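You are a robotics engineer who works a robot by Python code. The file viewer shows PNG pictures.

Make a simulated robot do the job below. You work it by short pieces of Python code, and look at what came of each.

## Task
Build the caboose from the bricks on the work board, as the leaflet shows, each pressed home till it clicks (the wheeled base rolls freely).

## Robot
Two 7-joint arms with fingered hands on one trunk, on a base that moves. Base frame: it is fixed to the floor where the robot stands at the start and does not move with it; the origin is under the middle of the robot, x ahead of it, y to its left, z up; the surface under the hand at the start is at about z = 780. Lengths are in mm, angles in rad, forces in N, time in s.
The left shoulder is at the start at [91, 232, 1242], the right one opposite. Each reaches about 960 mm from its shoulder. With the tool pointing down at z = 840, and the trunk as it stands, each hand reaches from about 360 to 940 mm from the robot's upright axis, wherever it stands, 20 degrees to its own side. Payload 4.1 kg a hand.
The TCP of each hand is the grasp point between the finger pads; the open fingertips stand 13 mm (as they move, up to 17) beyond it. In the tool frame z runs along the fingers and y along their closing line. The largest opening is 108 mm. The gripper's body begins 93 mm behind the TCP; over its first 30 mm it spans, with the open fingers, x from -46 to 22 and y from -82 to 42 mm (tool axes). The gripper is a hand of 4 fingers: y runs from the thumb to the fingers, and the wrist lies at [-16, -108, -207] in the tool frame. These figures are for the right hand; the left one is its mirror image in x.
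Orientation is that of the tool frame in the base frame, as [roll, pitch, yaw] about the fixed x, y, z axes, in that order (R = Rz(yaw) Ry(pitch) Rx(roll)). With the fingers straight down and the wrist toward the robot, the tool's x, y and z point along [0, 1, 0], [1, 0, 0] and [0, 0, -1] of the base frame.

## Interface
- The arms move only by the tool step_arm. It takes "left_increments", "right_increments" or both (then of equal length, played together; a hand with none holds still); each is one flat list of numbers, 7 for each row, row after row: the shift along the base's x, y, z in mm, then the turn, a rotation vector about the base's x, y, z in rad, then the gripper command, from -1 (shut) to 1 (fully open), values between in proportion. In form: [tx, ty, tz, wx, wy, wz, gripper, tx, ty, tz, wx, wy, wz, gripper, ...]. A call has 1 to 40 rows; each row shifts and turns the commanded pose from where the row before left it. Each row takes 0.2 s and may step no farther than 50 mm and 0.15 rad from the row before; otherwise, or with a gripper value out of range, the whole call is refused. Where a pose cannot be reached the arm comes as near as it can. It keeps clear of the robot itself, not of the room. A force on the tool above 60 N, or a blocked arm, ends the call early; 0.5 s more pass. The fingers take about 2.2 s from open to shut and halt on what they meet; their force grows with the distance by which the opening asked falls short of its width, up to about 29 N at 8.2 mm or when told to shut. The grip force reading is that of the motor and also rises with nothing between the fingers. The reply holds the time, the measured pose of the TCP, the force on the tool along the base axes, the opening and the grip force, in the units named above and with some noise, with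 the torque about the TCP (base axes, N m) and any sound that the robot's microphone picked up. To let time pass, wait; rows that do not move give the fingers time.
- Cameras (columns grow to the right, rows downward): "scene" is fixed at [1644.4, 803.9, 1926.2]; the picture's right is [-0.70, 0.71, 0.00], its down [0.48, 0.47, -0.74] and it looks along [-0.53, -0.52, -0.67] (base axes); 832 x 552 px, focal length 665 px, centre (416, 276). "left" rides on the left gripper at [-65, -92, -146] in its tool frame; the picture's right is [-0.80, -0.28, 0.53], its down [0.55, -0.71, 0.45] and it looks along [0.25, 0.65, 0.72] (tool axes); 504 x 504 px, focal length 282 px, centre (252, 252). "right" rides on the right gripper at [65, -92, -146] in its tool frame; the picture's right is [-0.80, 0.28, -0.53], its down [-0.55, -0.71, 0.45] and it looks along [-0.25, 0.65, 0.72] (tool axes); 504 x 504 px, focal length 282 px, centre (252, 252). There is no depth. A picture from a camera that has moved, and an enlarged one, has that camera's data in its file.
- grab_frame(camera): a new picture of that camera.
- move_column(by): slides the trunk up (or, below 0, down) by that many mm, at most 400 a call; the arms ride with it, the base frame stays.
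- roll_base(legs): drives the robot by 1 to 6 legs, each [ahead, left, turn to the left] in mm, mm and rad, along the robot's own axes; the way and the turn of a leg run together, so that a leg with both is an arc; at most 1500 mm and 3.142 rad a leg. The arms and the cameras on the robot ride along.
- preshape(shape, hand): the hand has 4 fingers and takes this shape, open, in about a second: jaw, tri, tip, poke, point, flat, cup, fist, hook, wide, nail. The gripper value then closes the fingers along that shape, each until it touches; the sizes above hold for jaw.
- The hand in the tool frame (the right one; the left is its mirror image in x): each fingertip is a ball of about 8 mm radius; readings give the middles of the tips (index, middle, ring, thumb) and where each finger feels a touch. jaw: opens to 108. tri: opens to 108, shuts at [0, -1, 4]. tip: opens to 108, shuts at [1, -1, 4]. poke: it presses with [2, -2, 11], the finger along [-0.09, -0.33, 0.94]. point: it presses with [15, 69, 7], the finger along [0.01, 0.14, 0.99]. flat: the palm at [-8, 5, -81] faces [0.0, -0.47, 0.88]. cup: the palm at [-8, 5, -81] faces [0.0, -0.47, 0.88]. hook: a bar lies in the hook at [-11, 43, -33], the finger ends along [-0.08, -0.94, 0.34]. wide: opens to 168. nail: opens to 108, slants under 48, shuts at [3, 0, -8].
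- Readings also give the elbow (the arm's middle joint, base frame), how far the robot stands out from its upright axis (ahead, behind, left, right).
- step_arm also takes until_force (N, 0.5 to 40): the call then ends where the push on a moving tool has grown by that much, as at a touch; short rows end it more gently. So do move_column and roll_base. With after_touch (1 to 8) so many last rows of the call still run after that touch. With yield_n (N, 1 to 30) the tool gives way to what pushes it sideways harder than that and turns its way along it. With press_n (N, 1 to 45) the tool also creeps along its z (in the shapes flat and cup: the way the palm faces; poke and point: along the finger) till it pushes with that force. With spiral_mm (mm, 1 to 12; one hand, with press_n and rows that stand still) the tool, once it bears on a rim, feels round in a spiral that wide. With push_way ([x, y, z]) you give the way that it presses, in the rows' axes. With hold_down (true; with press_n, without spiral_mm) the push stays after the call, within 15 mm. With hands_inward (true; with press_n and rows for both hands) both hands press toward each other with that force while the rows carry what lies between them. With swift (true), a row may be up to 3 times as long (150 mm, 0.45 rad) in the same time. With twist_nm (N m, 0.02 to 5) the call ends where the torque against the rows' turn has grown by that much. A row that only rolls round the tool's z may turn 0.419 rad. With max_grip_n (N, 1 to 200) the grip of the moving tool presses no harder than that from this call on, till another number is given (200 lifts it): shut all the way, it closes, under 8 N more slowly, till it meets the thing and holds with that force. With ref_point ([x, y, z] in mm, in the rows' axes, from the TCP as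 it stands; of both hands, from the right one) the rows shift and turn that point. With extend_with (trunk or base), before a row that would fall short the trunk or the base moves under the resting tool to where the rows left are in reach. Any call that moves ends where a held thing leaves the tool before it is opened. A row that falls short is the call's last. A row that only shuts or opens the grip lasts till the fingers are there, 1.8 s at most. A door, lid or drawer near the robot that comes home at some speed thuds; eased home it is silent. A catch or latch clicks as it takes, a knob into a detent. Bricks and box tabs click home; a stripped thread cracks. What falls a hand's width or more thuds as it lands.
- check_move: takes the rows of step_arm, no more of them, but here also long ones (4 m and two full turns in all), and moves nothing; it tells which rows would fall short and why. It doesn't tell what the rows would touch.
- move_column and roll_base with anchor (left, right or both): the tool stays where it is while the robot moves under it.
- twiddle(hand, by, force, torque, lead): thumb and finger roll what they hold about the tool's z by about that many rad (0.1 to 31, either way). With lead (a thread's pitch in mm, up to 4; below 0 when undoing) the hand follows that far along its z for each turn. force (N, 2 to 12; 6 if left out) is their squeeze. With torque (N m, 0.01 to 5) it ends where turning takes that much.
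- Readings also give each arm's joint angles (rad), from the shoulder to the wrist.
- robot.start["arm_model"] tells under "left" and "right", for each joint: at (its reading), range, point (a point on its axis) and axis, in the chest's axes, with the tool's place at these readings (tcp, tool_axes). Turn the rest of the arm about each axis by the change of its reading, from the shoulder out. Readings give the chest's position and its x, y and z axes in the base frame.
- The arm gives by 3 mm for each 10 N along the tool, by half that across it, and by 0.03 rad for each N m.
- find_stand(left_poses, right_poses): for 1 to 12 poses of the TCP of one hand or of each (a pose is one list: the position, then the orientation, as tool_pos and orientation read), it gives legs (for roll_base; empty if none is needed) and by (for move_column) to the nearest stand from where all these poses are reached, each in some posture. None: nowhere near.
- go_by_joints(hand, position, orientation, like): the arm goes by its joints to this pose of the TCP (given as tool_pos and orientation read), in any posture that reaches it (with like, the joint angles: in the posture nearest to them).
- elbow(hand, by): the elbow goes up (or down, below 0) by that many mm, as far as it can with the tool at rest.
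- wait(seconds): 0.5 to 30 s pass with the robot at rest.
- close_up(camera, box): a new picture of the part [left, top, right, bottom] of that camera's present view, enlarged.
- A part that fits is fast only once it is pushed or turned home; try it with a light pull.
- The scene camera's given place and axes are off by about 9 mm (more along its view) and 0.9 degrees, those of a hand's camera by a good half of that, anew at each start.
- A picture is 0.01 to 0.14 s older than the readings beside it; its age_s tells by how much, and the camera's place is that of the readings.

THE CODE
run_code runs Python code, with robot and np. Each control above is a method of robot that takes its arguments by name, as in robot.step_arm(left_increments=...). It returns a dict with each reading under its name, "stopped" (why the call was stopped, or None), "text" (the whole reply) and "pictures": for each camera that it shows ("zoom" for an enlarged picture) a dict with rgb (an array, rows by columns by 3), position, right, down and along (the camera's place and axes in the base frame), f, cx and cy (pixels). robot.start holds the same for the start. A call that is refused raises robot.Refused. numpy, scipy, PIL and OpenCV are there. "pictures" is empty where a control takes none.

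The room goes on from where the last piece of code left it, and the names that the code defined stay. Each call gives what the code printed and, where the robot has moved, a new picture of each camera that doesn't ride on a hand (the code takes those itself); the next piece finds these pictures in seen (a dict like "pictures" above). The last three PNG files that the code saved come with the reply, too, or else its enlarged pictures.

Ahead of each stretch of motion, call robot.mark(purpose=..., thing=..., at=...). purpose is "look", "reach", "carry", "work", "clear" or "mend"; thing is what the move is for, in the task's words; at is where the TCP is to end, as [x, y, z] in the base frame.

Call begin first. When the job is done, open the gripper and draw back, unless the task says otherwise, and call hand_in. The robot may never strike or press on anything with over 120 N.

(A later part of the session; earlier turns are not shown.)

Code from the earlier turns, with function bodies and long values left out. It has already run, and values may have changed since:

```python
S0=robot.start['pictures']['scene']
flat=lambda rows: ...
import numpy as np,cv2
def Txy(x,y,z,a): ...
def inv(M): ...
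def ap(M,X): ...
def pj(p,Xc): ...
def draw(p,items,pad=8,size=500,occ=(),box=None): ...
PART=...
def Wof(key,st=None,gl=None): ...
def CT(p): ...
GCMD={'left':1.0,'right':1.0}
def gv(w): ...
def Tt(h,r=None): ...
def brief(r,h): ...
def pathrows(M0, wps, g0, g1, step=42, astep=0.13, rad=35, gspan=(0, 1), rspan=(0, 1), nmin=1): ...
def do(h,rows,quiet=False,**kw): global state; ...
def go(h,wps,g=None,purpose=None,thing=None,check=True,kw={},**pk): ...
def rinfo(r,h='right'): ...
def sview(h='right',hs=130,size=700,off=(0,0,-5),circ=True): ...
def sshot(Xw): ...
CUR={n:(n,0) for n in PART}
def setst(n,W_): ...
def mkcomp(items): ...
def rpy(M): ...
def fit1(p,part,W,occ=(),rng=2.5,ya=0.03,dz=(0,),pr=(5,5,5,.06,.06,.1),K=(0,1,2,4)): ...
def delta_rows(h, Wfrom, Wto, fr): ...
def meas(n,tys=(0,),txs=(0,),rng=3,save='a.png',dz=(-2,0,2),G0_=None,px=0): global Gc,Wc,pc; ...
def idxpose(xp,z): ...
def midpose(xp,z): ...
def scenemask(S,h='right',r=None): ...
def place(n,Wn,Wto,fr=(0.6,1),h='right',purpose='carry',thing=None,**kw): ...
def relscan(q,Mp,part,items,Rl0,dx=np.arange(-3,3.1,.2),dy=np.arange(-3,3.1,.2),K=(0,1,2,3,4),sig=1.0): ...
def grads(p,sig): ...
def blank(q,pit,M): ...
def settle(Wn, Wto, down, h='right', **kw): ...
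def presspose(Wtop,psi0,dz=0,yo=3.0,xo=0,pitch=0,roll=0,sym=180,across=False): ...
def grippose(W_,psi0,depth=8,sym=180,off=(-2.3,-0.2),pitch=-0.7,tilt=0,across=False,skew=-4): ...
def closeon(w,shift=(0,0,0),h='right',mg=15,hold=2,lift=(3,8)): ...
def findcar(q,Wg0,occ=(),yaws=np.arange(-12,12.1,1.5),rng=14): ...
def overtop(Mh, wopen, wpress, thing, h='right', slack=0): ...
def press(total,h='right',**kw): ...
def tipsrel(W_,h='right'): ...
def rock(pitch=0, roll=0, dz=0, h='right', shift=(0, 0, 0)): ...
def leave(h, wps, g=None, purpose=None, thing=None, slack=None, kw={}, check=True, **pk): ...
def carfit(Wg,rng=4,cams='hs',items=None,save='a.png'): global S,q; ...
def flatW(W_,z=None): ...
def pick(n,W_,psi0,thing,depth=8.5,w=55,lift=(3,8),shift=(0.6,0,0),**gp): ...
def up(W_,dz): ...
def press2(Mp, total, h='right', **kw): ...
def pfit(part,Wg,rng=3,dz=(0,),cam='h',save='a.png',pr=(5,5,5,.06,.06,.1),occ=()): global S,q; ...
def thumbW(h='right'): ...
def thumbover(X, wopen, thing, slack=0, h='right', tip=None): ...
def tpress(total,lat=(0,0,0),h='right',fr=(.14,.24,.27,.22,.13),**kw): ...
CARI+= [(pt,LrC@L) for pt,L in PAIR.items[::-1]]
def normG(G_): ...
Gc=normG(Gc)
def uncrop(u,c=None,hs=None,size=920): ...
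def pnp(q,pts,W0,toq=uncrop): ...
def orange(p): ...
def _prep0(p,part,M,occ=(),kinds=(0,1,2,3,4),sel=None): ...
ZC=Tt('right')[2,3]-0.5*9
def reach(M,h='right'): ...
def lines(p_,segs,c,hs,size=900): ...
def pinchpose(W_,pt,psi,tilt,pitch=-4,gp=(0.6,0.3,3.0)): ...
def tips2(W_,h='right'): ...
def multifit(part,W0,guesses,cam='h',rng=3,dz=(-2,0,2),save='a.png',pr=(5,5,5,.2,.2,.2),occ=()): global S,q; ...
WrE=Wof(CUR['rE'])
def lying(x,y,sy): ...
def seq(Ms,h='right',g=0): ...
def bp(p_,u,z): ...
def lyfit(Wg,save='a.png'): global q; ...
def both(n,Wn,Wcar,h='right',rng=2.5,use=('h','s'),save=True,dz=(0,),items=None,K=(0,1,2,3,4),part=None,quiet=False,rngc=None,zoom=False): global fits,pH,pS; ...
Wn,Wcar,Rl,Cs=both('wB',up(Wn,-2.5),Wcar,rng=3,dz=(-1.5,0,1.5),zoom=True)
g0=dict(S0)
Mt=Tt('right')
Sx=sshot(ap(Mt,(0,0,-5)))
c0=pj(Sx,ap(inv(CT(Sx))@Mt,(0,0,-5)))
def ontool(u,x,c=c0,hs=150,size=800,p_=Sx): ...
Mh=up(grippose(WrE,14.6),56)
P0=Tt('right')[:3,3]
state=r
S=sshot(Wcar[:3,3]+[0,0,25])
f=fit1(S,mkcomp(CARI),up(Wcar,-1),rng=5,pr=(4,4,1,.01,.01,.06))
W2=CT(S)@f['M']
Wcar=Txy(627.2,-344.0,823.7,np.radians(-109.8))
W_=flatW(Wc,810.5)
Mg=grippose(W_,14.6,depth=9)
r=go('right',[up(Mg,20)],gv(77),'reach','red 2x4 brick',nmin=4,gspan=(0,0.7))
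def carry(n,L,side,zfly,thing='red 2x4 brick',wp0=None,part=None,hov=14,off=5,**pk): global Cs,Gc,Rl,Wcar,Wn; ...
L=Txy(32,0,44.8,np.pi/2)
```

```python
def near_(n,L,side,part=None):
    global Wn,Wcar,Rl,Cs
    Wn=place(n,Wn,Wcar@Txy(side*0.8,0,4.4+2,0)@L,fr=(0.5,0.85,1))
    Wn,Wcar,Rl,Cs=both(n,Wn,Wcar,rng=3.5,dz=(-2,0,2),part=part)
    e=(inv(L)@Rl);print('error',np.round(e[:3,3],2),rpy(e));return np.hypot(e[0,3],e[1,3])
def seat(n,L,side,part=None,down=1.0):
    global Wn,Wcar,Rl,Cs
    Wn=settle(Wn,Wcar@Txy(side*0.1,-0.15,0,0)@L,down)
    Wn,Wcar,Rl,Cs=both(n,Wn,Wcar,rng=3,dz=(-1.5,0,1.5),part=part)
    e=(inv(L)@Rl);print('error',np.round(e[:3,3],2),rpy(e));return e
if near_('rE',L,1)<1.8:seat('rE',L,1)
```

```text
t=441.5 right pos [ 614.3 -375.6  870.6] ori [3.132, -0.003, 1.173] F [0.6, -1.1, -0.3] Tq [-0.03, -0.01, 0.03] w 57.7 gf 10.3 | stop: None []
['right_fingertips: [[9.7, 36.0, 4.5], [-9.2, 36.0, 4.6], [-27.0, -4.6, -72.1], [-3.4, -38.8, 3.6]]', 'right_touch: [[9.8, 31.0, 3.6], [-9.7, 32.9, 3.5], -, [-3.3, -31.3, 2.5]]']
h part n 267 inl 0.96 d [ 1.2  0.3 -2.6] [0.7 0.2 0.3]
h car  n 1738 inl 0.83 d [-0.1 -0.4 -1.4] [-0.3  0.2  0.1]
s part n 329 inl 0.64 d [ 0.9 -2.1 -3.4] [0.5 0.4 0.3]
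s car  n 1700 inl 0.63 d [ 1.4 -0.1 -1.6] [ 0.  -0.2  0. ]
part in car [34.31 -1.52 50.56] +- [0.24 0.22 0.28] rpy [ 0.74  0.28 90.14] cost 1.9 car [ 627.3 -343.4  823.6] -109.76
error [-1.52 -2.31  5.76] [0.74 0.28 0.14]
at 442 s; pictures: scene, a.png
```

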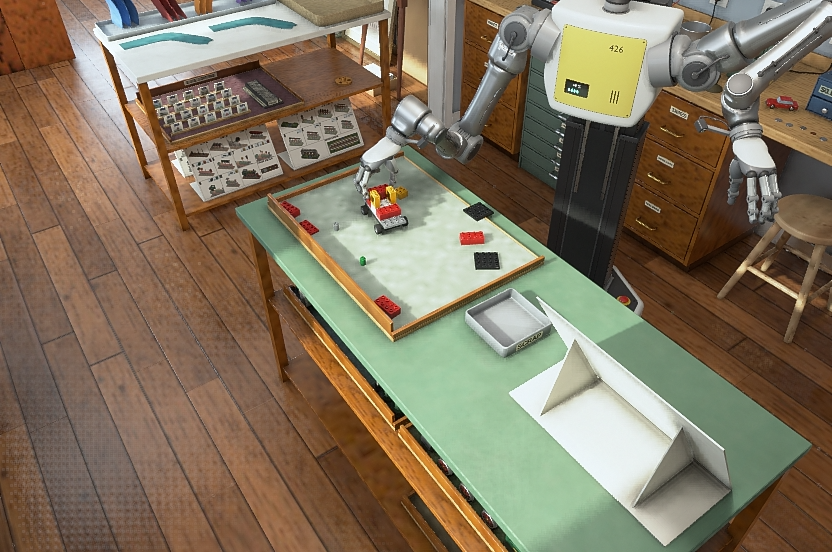

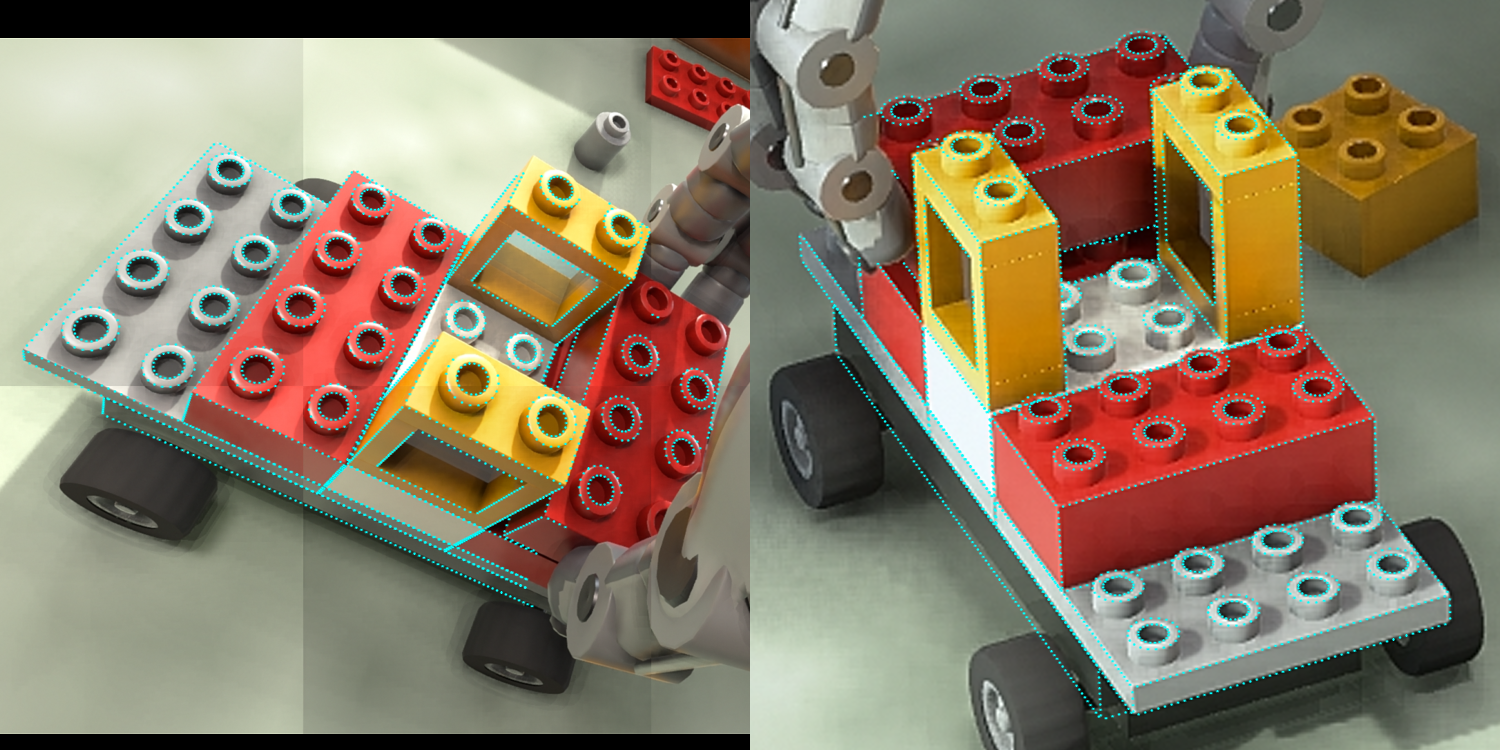

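```python
def trim(n,L,side,part=None):
    global Wn,Wcar,Rl,Cs
    Wn=place(n,Wn,Wcar@Txy(side*0.3,0,4.4+1.5,0)@L,fr=(0.6,1))
    Wn,Wcar,Rl,Cs=both(n,Wn,Wcar,rng=3.5,dz=(-2,0,2),part=part)
    e=(inv(L)@Rl);print('error',np.round(e[:3,3],2),rpy(e));return np.hypot(e[0,3],e[1,3])
if trim('rE',L,1)<1.8:seat('rE',L,1)
```

```text
t=442.4 right pos [ 618.  -373.6  871.2] ori [3.125, 0.01, 1.17] F [0.5, 0.3, 0.1] Tq [-0.03, 0.01, -0.01] w 57.8 gf 10.1 | stop: None []
['right_fingertips: [[10.2, 35.8, 5.4], [-9.2, 36.0, 4.6], [-27.0, -4.6, -72.1], [-3.4, -38.8, 3.6]]', 'right_touch: [[9.0, 30.5, 5.1], [-9.2, 32.4, 4.6], -, [-3.6, -31.9, 3.1]]']
h part n 257 inl 0.98 d [-1.2 -0.7  0.2] [-0.8 -0.1 -0.2]
h car  n 1708 inl 0.83 d [-0.5 -0.5  0.1] [-0.3  0.2  0.3]
s part n 337 inl 0.59 d [-2.5 -6.2 -4. ] [-1.   0.  -0.3]
s car  n 1687 inl 0.65 d [ 1.6 -0.2 -1.6] [-0.  -0.2 -0. ]
part in car [32.22  0.3  51.29] +- [0.25 0.22 0.27] rpy [-0.85 -0.2  89.63] cost 1.3 car [ 627.5 -343.2  823.6] -109.66
error [ 0.3  -0.22  6.49] [-0.85 -0.2  -0.37]
t=443.9 right pos [ 617.3 -372.2  867.6] ori [3.127, -0.003, 1.178] F [0.6, 0.1, 7.0] Tq [-0.04, 0.04, 0.04] w 57.8 gf 10.2 | stop: None []
['right_fingertips: [[10.2, 36.0, 4.0], [-8.8, 37.0, 3.9], [-27.0, -4.6, -72.1], [-4.0, -38.0, 2.4]]', 'right_touch: [[9.5, 29.9, 3.4], [-9.4, 31.1, 3.4], -, [-3.9, -33.2, 2.3]]']
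h part n 252 inl 0.97 d [-1.4 -1.  -0.4] [ 0.3 -0.1  0.2]
h car  n 1664 inl 0.83 d [-0.2 -2.3 -0.6] [-0.   0.1  0.2]
s part n 313 inl 0.62 d [-1.5 -5.9 -4. ] [0.3 0.3 0.1]
s car  n 1666 inl 0.64 d [ 1.2 -1.  -1.6] [-0.  -0.2  0. ]
part in car [32.39  0.03 47.86] +- [0.24 0.22 0.27] rpy [ 0.3  -0.03 90.18] cost 1.8 car [ 626.3 -342.5  823.6] -109.59
error [ 0.03 -0.39  3.06] [ 0.3  -0.03  0.18]
at 444 s; pictures: scene, a.png
```

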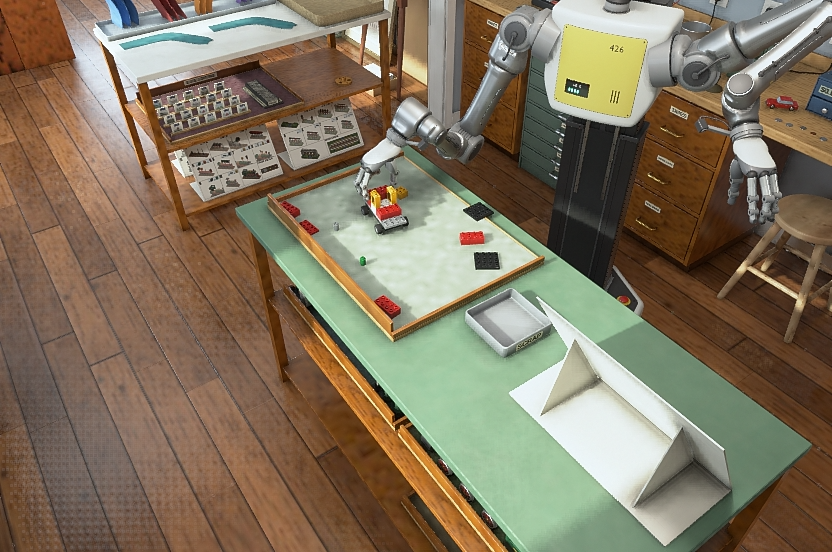

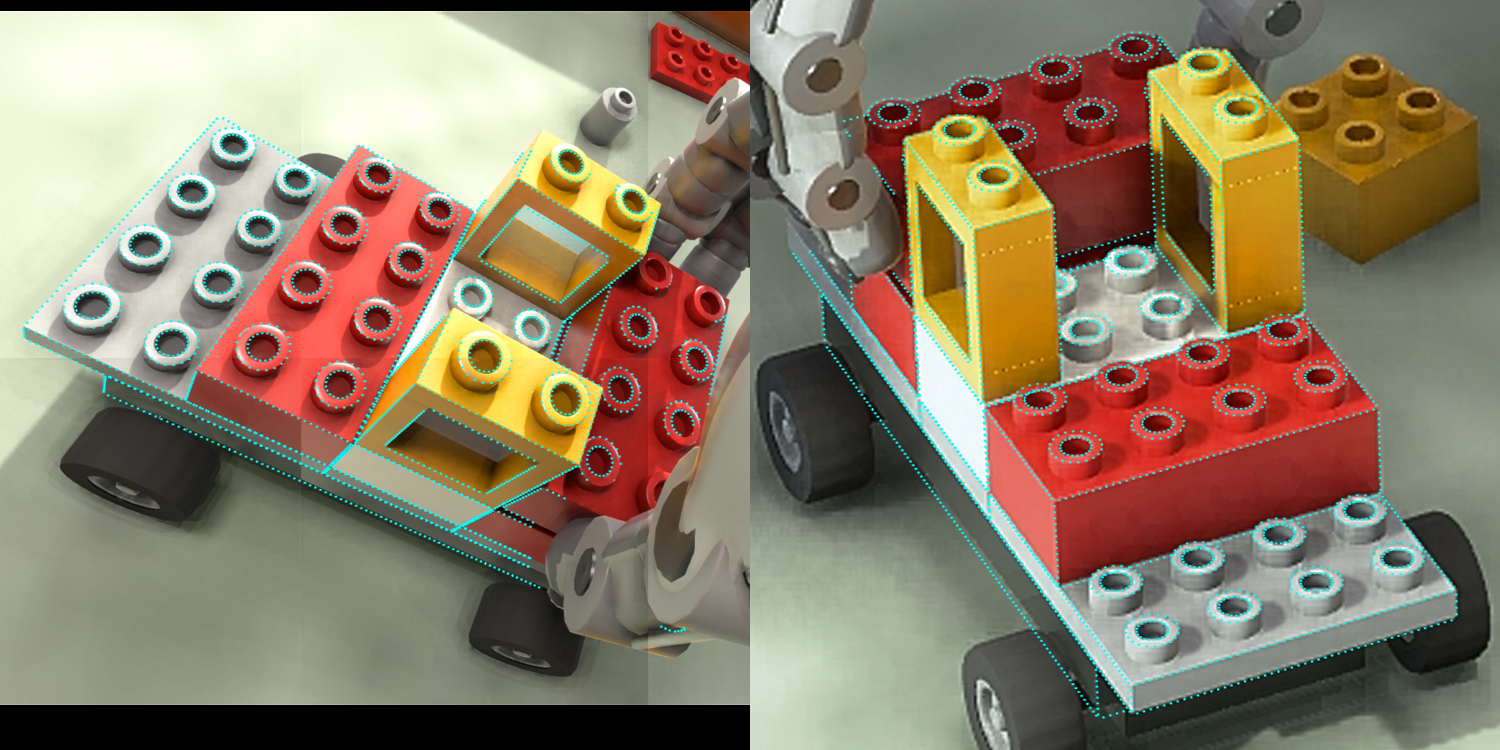

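```python
def thumbhome(n,L,thing='red 2x4 brick',total=23,uv=None,top=None,items=None,slack=None):
    global Wcar,ZC
    u_,v_=(L[0,3],L[1,3]+2) if uv is None else uv;top=L[2,3] if top is None else top
    Xp=ap(Wcar,[u_,v_,top+3.3+4.4+9.5+2.5])
    r=thumbover(Xp,74,thing,slack=0.4*state['right_wrist_force'][2] if slack is None else slack)
    Wcar=carfit(Wcar,items=CARI+(items or [(PART[n],Txy(0,0,3.1,0)@L)]),rng=3,cams='h')
    t=ap(inv(Wcar),thumbW());print('thumb in car',np.round(t,1));dl=np.array([u_-t[0],v_+0.5-t[1],0])
    if np.linalg.norm(dl)>5:raise RuntimeError('thumb off')
    lat=Wcar[:3,:3]@dl if np.linalg.norm(dl)>1.5 else (0,0,0)
    total=total+t[2]-(top+18.2)
    ZC=Tt('right')[2,3]-total;ok=tpress(total,lat);print('CLICK' if ok else 'no click')
    sview('right',170,circ=False,off=(-5,-45,10)).save('b.png');return ok
ok=thumbhome('rE',L,total=24)
```

```text
t=446.7 right pos [ 659.9 -387.3  890.5] ori [3.13, -0.003, 1.18] F [0.0, 0.0, 0.0] Tq [0.0, 0.01, 0.03] w 73.0 gf 0.3 | stop: None []
['right_fingertips: [[9.6, 44.4, 3.8], [-9.7, 43.6, 3.6], [-27.0, -8.6, -60.5], [-4.9, -45.4, 3.4]]']
   thumb err [-1.4 -1.3 -1.5]
h 2375 0.75 [ 628.  -343.   824.8] [  -0.02    0.02 -109.67]
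thumb in car [33.7 -0.6 61.7]
t=448.3 right pos [ 664.9 -384.9  879.1] ori [-3.135, -0.004, 1.178] F [1.1, -0.8, 25.1] Tq [0.41, 1.1, -0.02] w 73.4 gf 0.1 | stop: None ['heard: click']
['right_fingertips: [[9.6, 44.4, 3.8], [-9.7, 43.6, 3.6], [-27.0, -8.6, -60.5], [-4.9, -45.4, 3.4]]', 'right_touch: [-, -, -, [-1.5, -47.9, 10.6]]']
   thumb in car [29.7  3.3 51.2]
CLICK
at 448 s; pictures: scene, a.png, b.png
```

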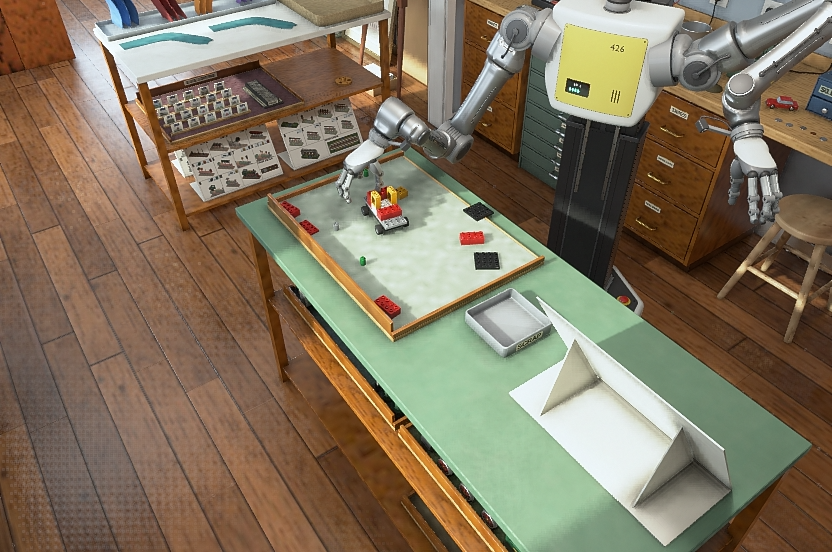

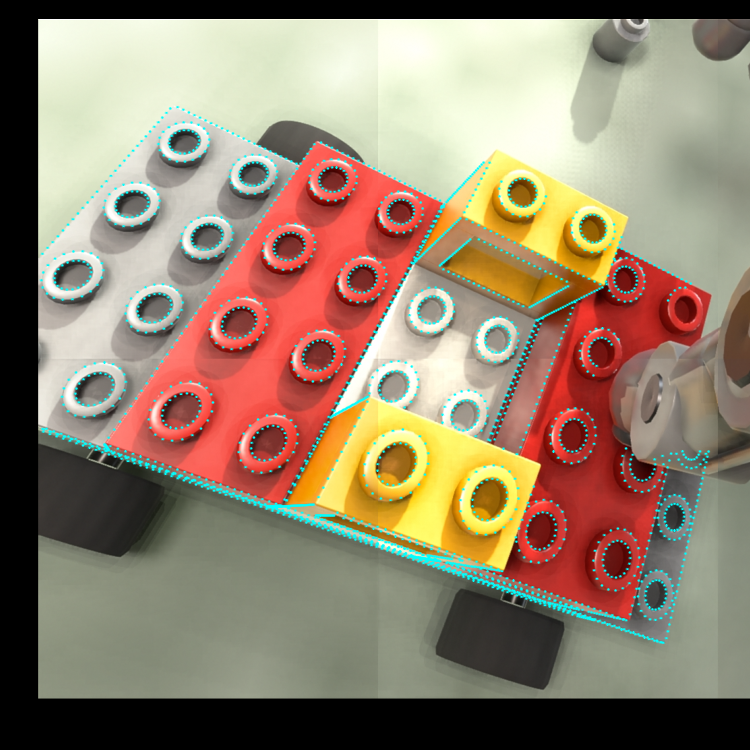

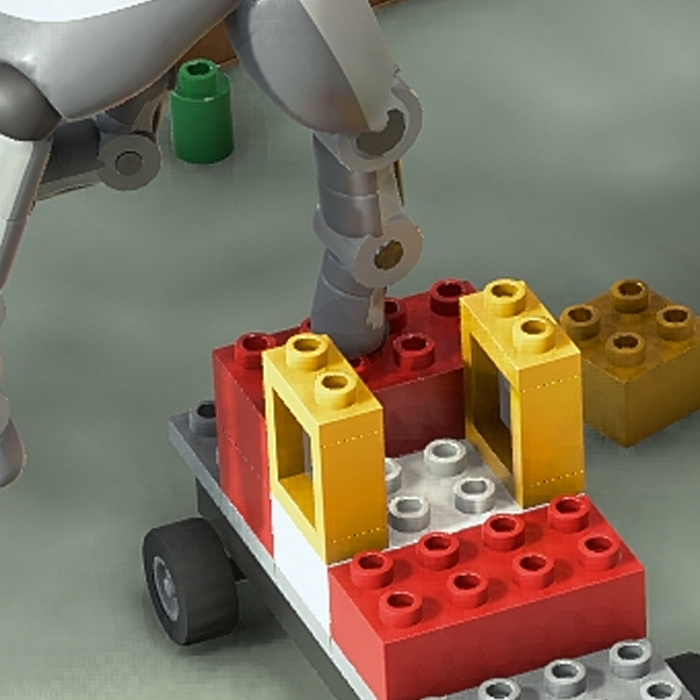

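```python
CARI.append((PART['rE'],L))
def fetch(n,W_,psi,zfly,wps=None,thing='red 2x4 brick',wopen=77,**gp):
    Mh=up(grippose(W_,psi,**gp),26);P0=Tt('right')[:3,3];d=Mh[:3,3]-P0
    w=[[P0[0],P0[1],zfly]]+(wps if wps is not None else [[P0[0]+d[0]*.85,P0[1]+d[1]*.85,zfly-15]])+[Mh]
    r=leave('right',w,gv(wopen),'reach',thing,slack=P0[2]-ZC,rad=14,rspan=(0.2,0.92));print(r['right_joint angles'])
    meas(n,G0_=inv(Tt('right'))@W_,rng=5)
WrH=Wof(CUR['rH'])
fetch('rH',WrH,-40,922,tilt=6)
G=pick('rH',flatW(Wc),-40,'red 2x4 brick',depth=8.7,tilt=6)
```

```text
Traceback (most recent call last):
  File "code261", line 9, in <module>
    fetch('rH',WrH,-40,922,tilt=6)
    ~~~~~^^^^^^^^^^^^^^^^^^^^^^^^^
  File "code261", line 6, in fetch
    r=leave('right',w,gv(wopen),'reach',thing,slack=P0[2]-ZC,rad=14,rspan=(0.2,0.92));print(r['right_joint angles'])
  File "code175", line 13, in leave
    if 'every row is in reach' not in t: raise RuntimeError(t)
                                         ^^^^^^^^^^^^^^^^^^^^^
RuntimeError: right hand would fall short: row 8, 9 (row 8: the arm would meet the robot's body; short by 14.0 mm and 0.017 rad; another posture of the arm reaches the last pose; with extend_with the robot looks for a place from which the rows are in reach)
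right fingertips at the last pose, as now bent (base frame): [[569.0, -125.0, 828.0], [555.0, -139.0, 830.0], [509.0, -109.0, 894.0], [495.0, -73.0, 828.0]]
at 448 s; pictures: scene
```

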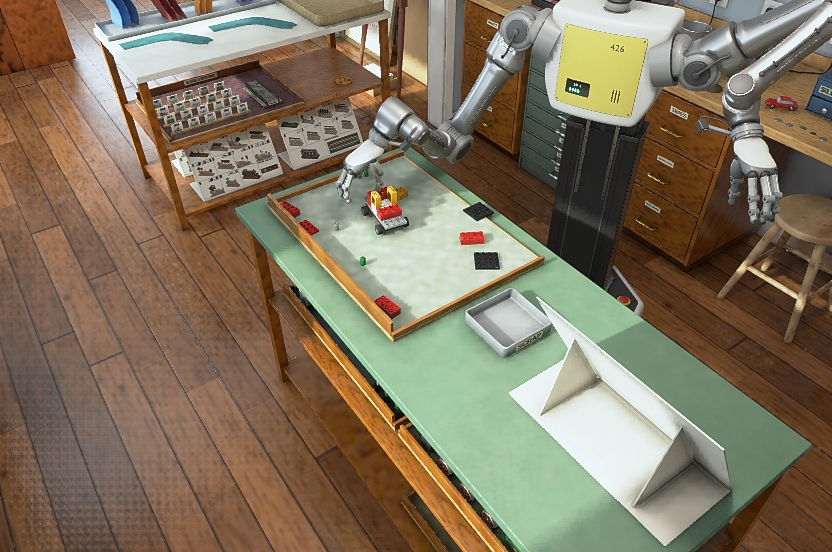

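```python
Mh=up(grippose(WrH,-40,tilt=6),26);P0=Tt('right')[:3,3];M0=Tt('right').copy();M0[2,3]=ZC
for w in ([[P0[0],P0[1],920],[665,-270,915],[560,-130,862]],[[P0[0],P0[1],920],[650,-280,915],[575,-170,850]]):
  for rs in((0.2,0.92),(0.6,1.0),(0.15,0.5)):
    rows=pathrows(M0,w+[Mh],GCMD['right'],gv(77),rad=14,rspan=rs)
    print(rs,len(rows),robot.check_move(right_increments=flat(rows))['text'].split('\n')[0])
```

```text
(0.2, 0.92) 12 right hand would fall short: row 10, 11, 12 (row 10: the arm would meet the robot's body; short by 28.0 mm and 0.035 rad; another posture of the arm reaches the last pose; with extend_with the robot looks for a place from which the rows are in reach)
(0.6, 1.0) 12 right hand would fall short: row 11, 12 (row 11: the arm would meet the robot's body; short by 24.0 mm and 0.052 rad; another posture of the arm reaches the last pose; with extend_with the robot looks for a place from which the rows are in reach)
(0.15, 0.5) 12 right hand would fall short: row 9, 10, 11, 12 (row 9: the arm would meet the robot's body; short by 11.0 mm and 0.0 rad; another posture of the arm reaches the last pose; with extend_with the robot looks for a place from which the rows are in reach)
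(0.2, 0.92) 11 right hand would fall short: row 10, 11 (row 10: the arm would meet the robot's body; short by 26.0 mm and 0.017 rad; another posture of the arm reaches the last pose; with extend_with the robot looks for a place from which the rows are in reach)
(0.6, 1.0) 11 right hand would fall short: row 10, 11 (row 10: the arm would meet the robot's body; short by 7.0 mm and 0.017 rad; another posture of the arm reaches the last pose; with extend_with the robot looks for a place from which the rows are in reach)
(0.15, 0.5) 11 right hand would fall short: row 10, 11 (row 10: the arm would meet the robot's body; short by 31.0 mm and 0.0 rad; another posture of the arm reaches the last pose; with extend_with the robot looks for a place from which the rows are in reach)
at 448 s; pictures: scene
```

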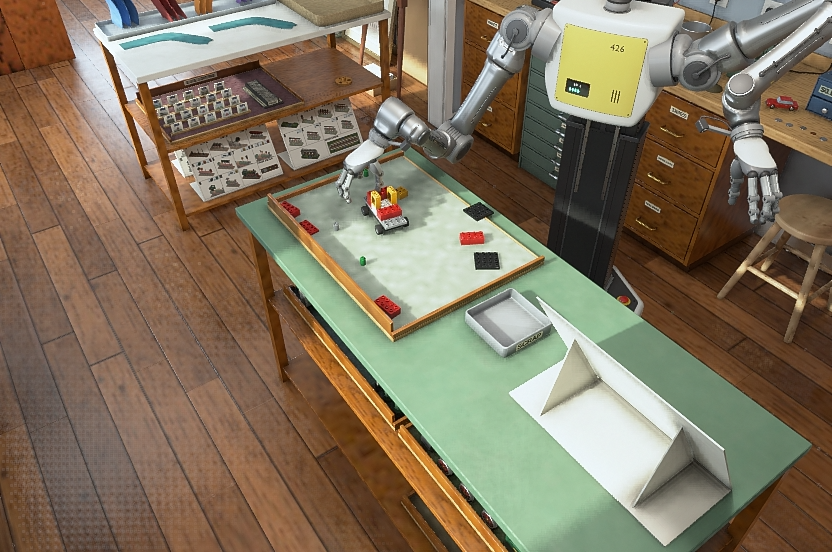

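```python
P0=Tt('right')[:3,3];print(state['right_elbow'])
robot.mark(purpose='reach',thing='red 2x4 brick',at=[float(v) for v in Mh[:3,3]])
g=GCMD['right'];d=922-ZC
r=do('right',[[0,0,d*.2,0,0,0,g],[0,0,d*.45,0,0,0,g],[0,0,d*.35,0,0,0,g]])
r=robot.elbow(hand='right',by=170);state=r;brief(r,'right');print(r['right_elbow'],r['right_joint angles'])
ZC=Tt('right')[2,3];P0=Tt('right')[:3,3]
rows=pathrows(Tt('right'),[[P0[0]-35,P0[1]+130,918],[Mh[0,3]+15,Mh[1,3]-30,875],Mh],GCMD['right'],gv(77),rad=30,rspan=(0.1,0.92))
print(len(rows),robot.check_move(right_increments=flat(rows))['text'].split('\n')[0])
```

```text
[296.0, -391.1, 884.7]
t=449.3 right pos [ 665.2 -385.2  921. ] ori [3.129, -0.004, 1.178] F [-0.4, -0.4, -0.5] Tq [0.04, 0.0, 0.01] w 75.9 gf 0.0 | stop: None []
t=450.9 right pos [ 665.2 -385.6  921.3] ori [3.127, -0.007, 1.177] F [0.0, 0.1, -0.2] Tq [0.0, -0.03, 0.03] w 75.9 gf 0.1 | stop: None []
[315.9, -591.1, 1063.2] [0.225, 1.159, -0.379, 2.157, 0.511, -1.543, 1.382]
10 every row is in reach
at 451 s; pictures: scene
```

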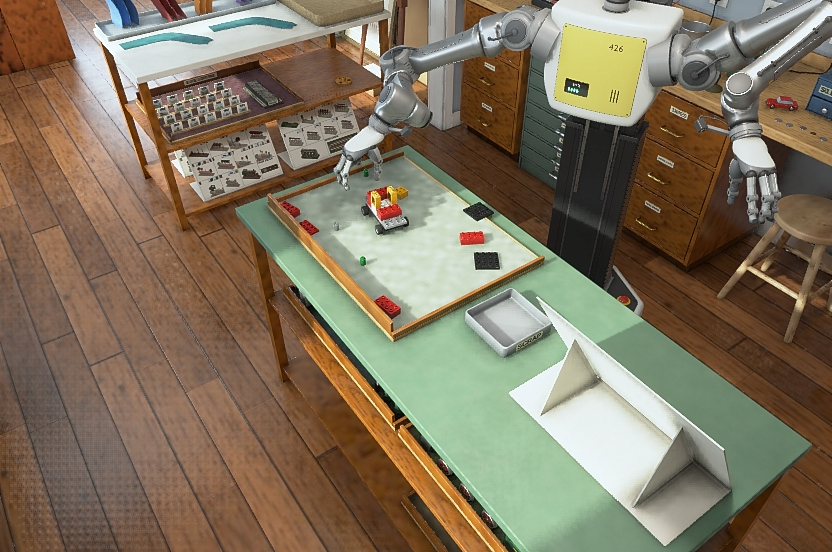

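```python
r=go('right',[[P0[0]-35,P0[1]+130,918],[Mh[0,3]+15,Mh[1,3]-30,875],Mh],gv(77),'reach','red 2x4 brick',rad=30,rspan=(0.1,0.92));print(r['right_joint angles'])
meas('rH',G0_=inv(Tt('right'))@WrH,rng=5)
G=pick('rH',flatW(Wc),-40,'red 2x4 brick',depth=8.7,tilt=6)
```

```text
t=453.5 right pos [529.8 -99.2 831.8] ori [3.13, 0.106, 0.794] F [1.0, -0.3, -0.5] Tq [0.0, 0.01, -0.01] w 78.9 gf 0.0 | stop: None []
   err [-0.98  0.44 -0.37] [-0.44  1.39 -0.83] rows 10
[1.23, 0.703, -1.698, 2.197, 0.995, -1.916, 2.827]
rH in tool [-1.08 -0.71 21.55] world [ 528.71 -101.71  810.32] rpy deg [  0.36  -0.17 139.55] n 414 inl 0.93
tips in part [[-47.4, -9.2, 18.3], [-45.9, 10.4, 19.0], [45.3, -0.6, 18.5]]
t=455.1 right pos [531.6 -99.8 806.9] ori [3.132, 0.106, 0.794] F [0.0, -0.3, -0.8] Tq [0.01, 0.0, -0.02] w 78.9 gf 0.0 | stop: None []
   err [0.89 0.1  1.73] [0.96 2.81 0.04] rows 3
   tips [[-47.7, -9.2, -6.8], [-46.2, 10.3, -6.0], [45.0, -0.8, -6.0]]
t=457.4 right pos [532.1 -99.8 815.6] ori [3.132, 0.106, 0.794] F [1.1, 0.2, -0.1] Tq [0.0, 0.03, 0.0] w 57.7 gf 10.6 | stop: None []
['right_fingertips: [[10.4, 36.8, 3.9], [-9.2, 37.1, 5.1], [-26.5, -5.2, -71.2], [-3.4, -39.3, 2.4]]', 'right_touch: [[10.6, 29.6, 4.0], [-8.7, 31.8, 4.5], -, [-3.0, -33.5, 3.0]]']
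rH in tool [-5.26  0.38 -1.61] world [ 529.92 -103.84  819.81] rpy deg [ -0.46   1.44 140.19] n 227 inl 0.83
tips in part [[-37.4, -11.9, -7.7], [-36.1, 7.6, -6.6], [39.5, -4.6, -3.7]]
at 457 s; pictures: scene, a.png
```

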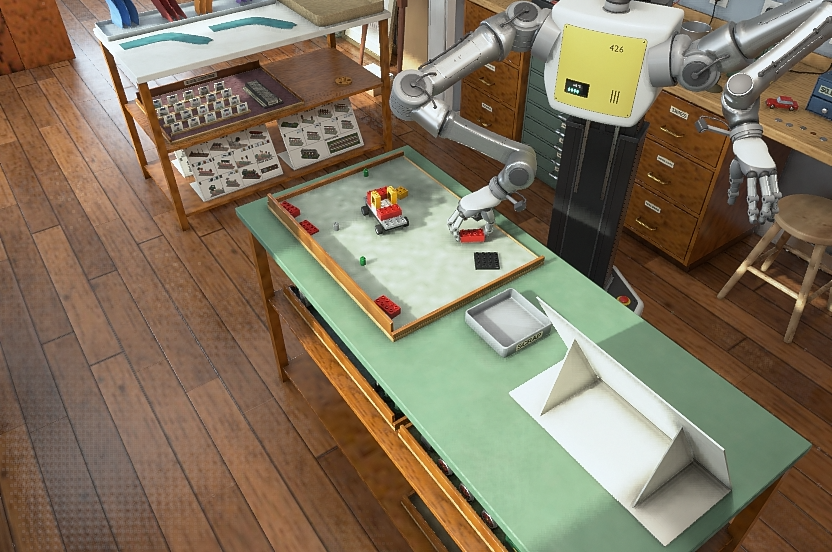

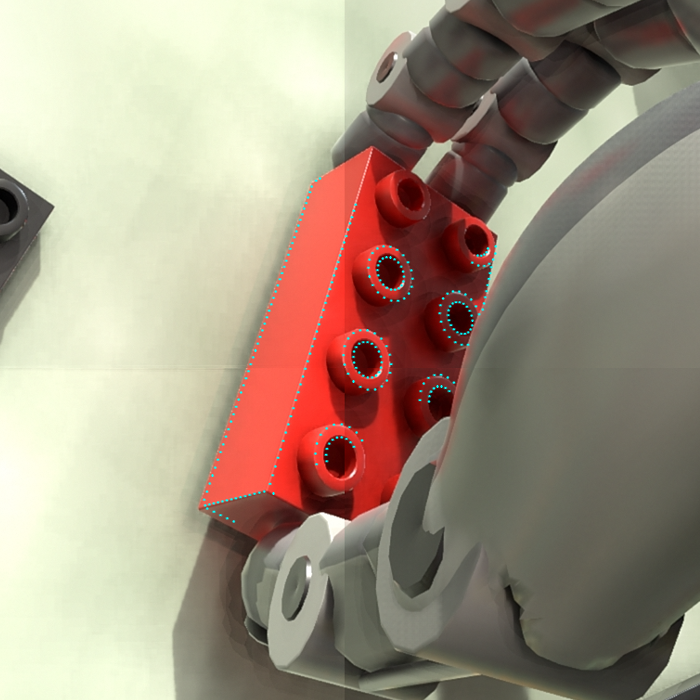

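```python
L=Txy(-32,0,44.8,np.pi/2)
Gc=normG(Gc);M1=Wcar@Txy(-5,0,14,0)@L@inv(Gc);P0=Tt('right')[:3,3]
r=go('right',[[P0[0]+20,P0[1]-40,875],M1[:3,3]+Wcar[:3,0]*-30+[0,0,8],M1],None,'carry','red 2x4 brick',rad=30,rspan=(0.08,0.8));rinfo(r)
Wn,Wcar,Rl,Cs=both('rH',Tt('right')@Gc,Wcar,rngc=5,rng=4,dz=(-2,0,2));print(tipsrel(Wn))
```

```text
t=459.7 right pos [ 642.1 -307.4  882.1] ori [-3.13, 0.109, 1.149] F [-0.6, 0.2, 0.2] Tq [-0.01, -0.02, 0.0] w 57.3 gf 9.2 | stop: None []
   err [-0.05 -4.05  0.68] [ 6.57 -3.38  0.7 ] rows 9
['right_fingertips: [[9.5, 36.0, 4.9], [-10.2, 37.0, 5.0], [-26.5, -5.2, -71.2], [-4.0, -37.9, 2.1]]', 'right_touch: [[10.1, 30.4, 3.5], [-10.1, 32.4, 4.8], -, [-3.4, -32.9, 3.2]]']
h part n 281 inl 0.89 d [-1.3  4.3  2.1] [-1.1  1.7 -1.4]
h car  n 833 inl 0.84 d [-3.5 -0.9 -1.4] [ 0.1 -0.2  0. ]
s part n 486 inl 0.57 d [-3.3 -1.2 -0.5] [ 0.   2.2 -1.4]
s car  n 1263 inl 0.57 d [-1.9 -0.7 -1.5] [-0.1 -0.2  0.1]
part in car [-34.11   0.53  63.56] +- [0.29 0.2  0.31] rpy [-0.31  1.97 88.62] cost 3.0 car [ 628.7 -339.6  824.8] -109.65
[[38.0, 7.6, -11.2], [37.9, -12.0, -9.3], [-36.5, -1.3, -8.7]]
at 460 s; pictures: scene, a.png
```

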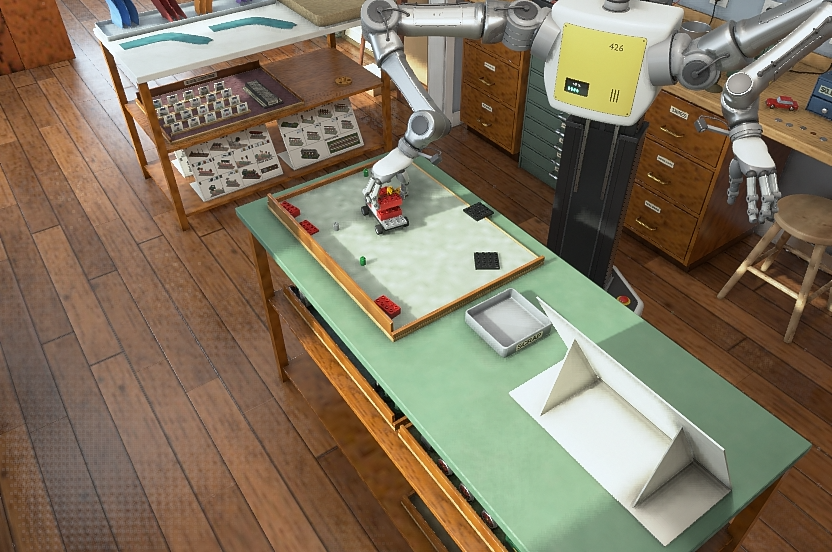

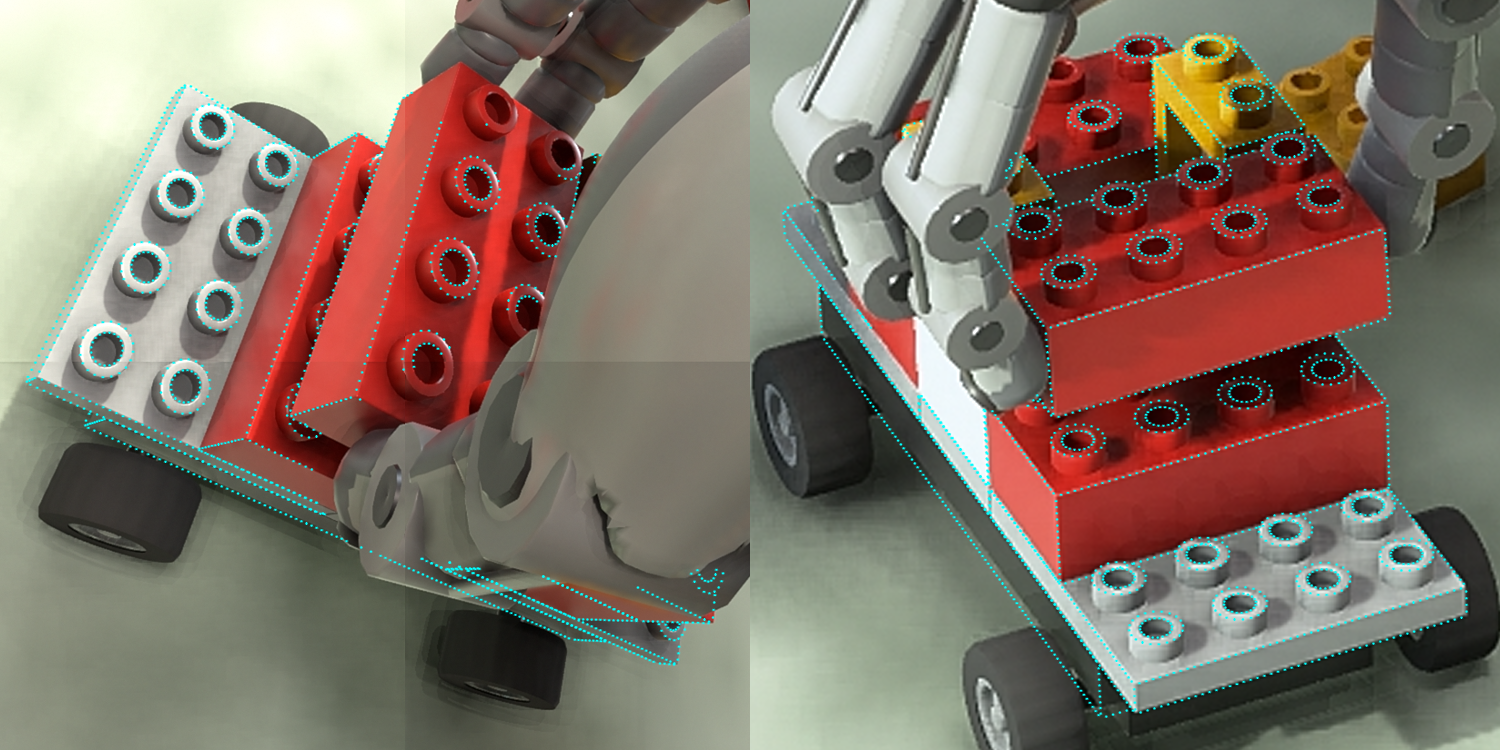

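```python
def relz():
    global Wn,Wcar
    d=823.7-Wcar[2,3];Wn=up(Wn,d);Wcar=up(Wcar,d)
relz()
e=near_('rH',L,-1)
if e>1.8:e=trim('rH',L,-1)
if e<1.8:seat('rH',L,-1)
```

```text
t=460.8 right pos [ 641.  -304.8  870.1] ori [3.114, 0.108, 1.17] F [0.1, -0.7, 0.2] Tq [0.0, 0.0, 0.01] w 58.1 gf 10.8 | stop: None []
['right_fingertips: [[10.2, 35.5, 4.5], [-9.5, 37.4, 4.3], [-26.5, -5.2, -71.2], [-4.2, -39.2, 3.2]]', 'right_touch: [[10.4, 30.2, 3.4], [-9.4, 30.9, 2.9], -, [-4.3, -32.8, 2.9]]']
h part n 281 inl 0.93 d [-0.6 -2.5 -0.7] [-0.1 -0.8  0.4]
h car  n 741 inl 0.87 d [ 1.2 -1.5 -0.1] [ 0.  -0.3 -0.1]
s part n 484 inl 0.65 d [-1.6 -7.1 -4. ] [ 1.5 -0.4  0.3]
s car  n 1065 inl 0.55 d [ 1.5 -0.2 -0.3] [-0.  -0.2  0. ]
part in car [-34.85  -0.93  51.44] +- [0.25 0.18 0.27] rpy [ 0.09 -0.95 90.58] cost 2.0 car [ 627.5 -340.3  823.7] -109.68
error [-0.93  2.85  6.64] [ 0.09 -0.95  0.58]
t=461.7 right pos [ 641.6 -307.1  869.4] ori [3.132, 0.112, 1.157] F [0.3, 0.5, -0.5] Tq [-0.01, 0.02, 0.0] w 57.8 gf 10.5 | stop: None []
['right_fingertips: [[10.2, 35.5, 4.5], [-9.1, 35.8, 3.7], [-26.5, -5.2, -71.2], [-4.2, -39.2, 3.2]]', 'right_touch: [[10.7, 29.9, 3.8], [-10.3, 31.6, 4.0], -, [-3.7, -32.8, 2.9]]']
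h part n 279 inl 0.92 d [ 0.3 -0.6 -0.8] [-0.7  0.3 -0.5]
h car  n 777 inl 0.85 d [ 0.4 -0.2  0.2] [ 0.1 -0.3 -0.1]
s part n 484 inl 0.61 d [-0.4 -3.5 -3.3] [ 0.6  0.7 -0.7]
s car  n 1047 inl 0.53 d [ 2.2 -0.2 -1.6] [-0.1 -0.3  0. ]
part in car [-32.72   0.72  50.22] +- [0.25 0.18 0.28] rpy [-0.38  0.57 89.27] cost 1.3 car [ 627.6 -340.6  823.7] -109.71
error [0.72 0.72 5.42] [-0.38  0.57 -0.73]
t=463.0 right pos [ 639.  -308.   866.1] ori [3.121, 0.108, 1.175] F [-1.2, 1.2, 7.9] Tq [0.01, 0.05, 0.03] w 58.0 gf 11.6 | stop: None []
['right_fingertips: [[8.6, 35.8, 4.3], [-9.6, 36.4, 4.2], [-26.5, -5.2, -71.2], [-4.2, -39.2, 3.2]]', 'right_touch: [[8.7, 30.5, 3.8], [-9.3, 31.6, 3.5], -, [-3.8, -32.2, 3.8]]']
h part n 273 inl 0.93 d [1.4 0.8 2.4] [-0.3 -0.4 -0. ]
h car  n 774 inl 0.87 d [-0.   0.1  1.5] [ 0.2 -0.1  0.3]
s part n 482 inl 0.65 d [-0.5 -3.1 -2.2] [ 0.9  0.1 -0.4]
s car  n 1083 inl 0.5 d [ 1.8 -0.6 -1.3] [-0.2 -0.3  0.4]
part in car [-31.83  -0.05  48.15] +- [0.24 0.18 0.27] rpy [-0.15 -0.26 90.01] cost 2.0 car [ 627.8 -340.6  823.7] -109.4
error [-0.05 -0.17  3.35] [-0.15 -0.26  0.01]
at 463 s; pictures: scene, a.png
```

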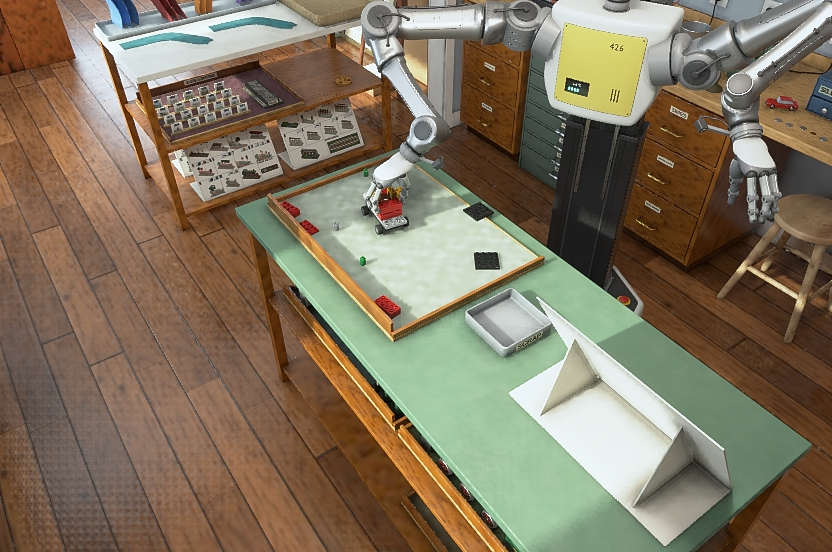

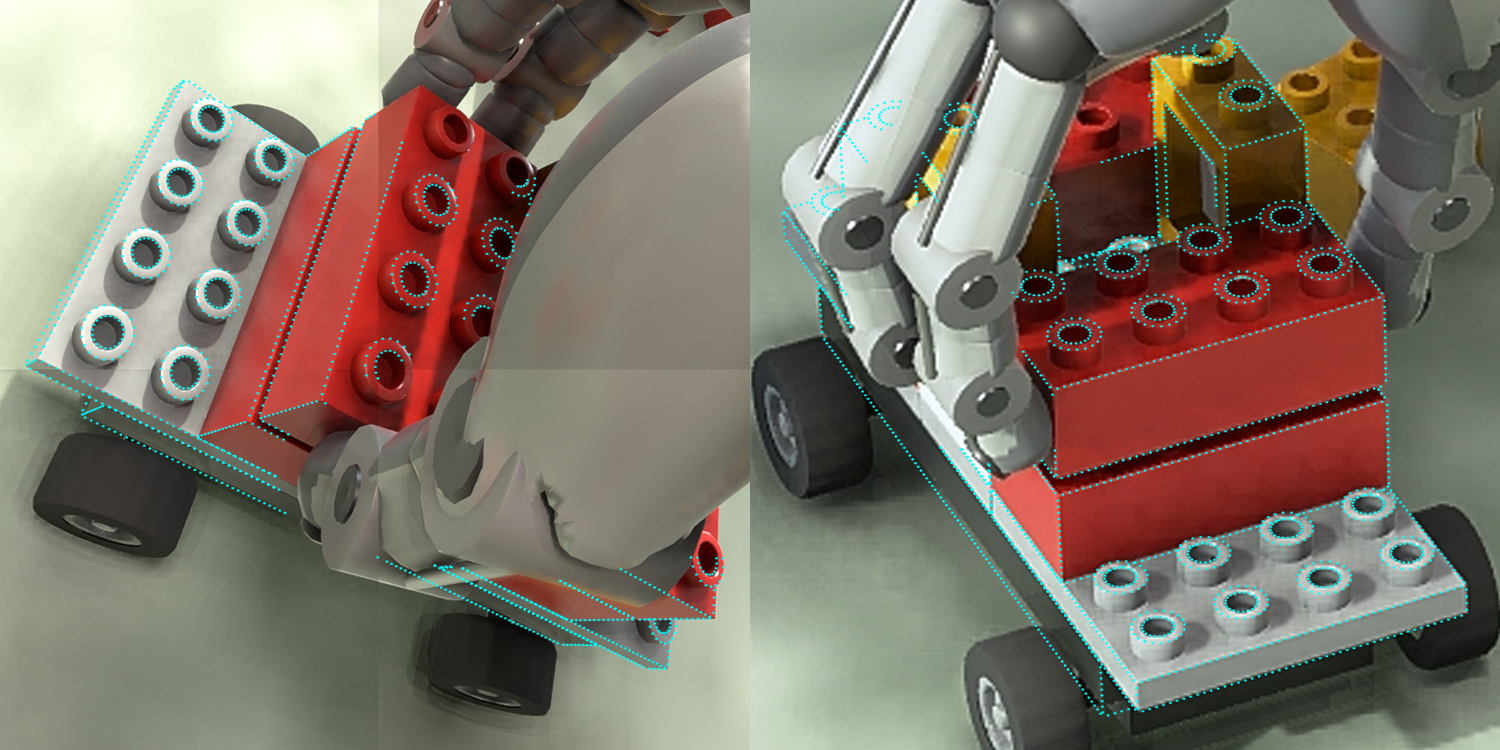

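```python
ok=thumbhome('rH',L,total=24)
```

```text
t=465.9 right pos [ 684.9 -323.1  891. ] ori [3.122, 0.102, 1.173] F [-0.2, -0.8, 0.6] Tq [0.0, 0.0, -0.01] w 74.6 gf 0.0 | stop: None []
['right_fingertips: [[10.5, 45.9, 5.0], [-8.5, 44.6, 3.5], [-27.1, -7.7, -59.7], [-6.1, -44.8, 3.5]]']
   thumb err [ 0.8 -0.8 -0.9]
h 1852 0.72 [ 628.2 -340.7  824.4] [  -0.14   -0.05 -109.37]
thumb in car [-31.6   2.6  62.9]
t=467.2 right pos [ 686.5 -319.3  881.4] ori [-3.14, 0.098, 1.174] F [3.8, -0.6, 29.5] Tq [0.45, 1.36, 0.01] w 73.0 gf 0.1 | stop: None []
['right_fingertips: [[10.5, 45.9, 5.0], [-8.5, 44.6, 3.5], [-27.1, -7.7, -59.7], [-5.5, -45.6, 2.9]]', 'right_touch: [-, -, -, [-2.4, -50.2, 11.3]]']
   thumb in car [-36.5   2.   54.7]
no click
at 467 s; pictures: scene, a.png, b.png
```

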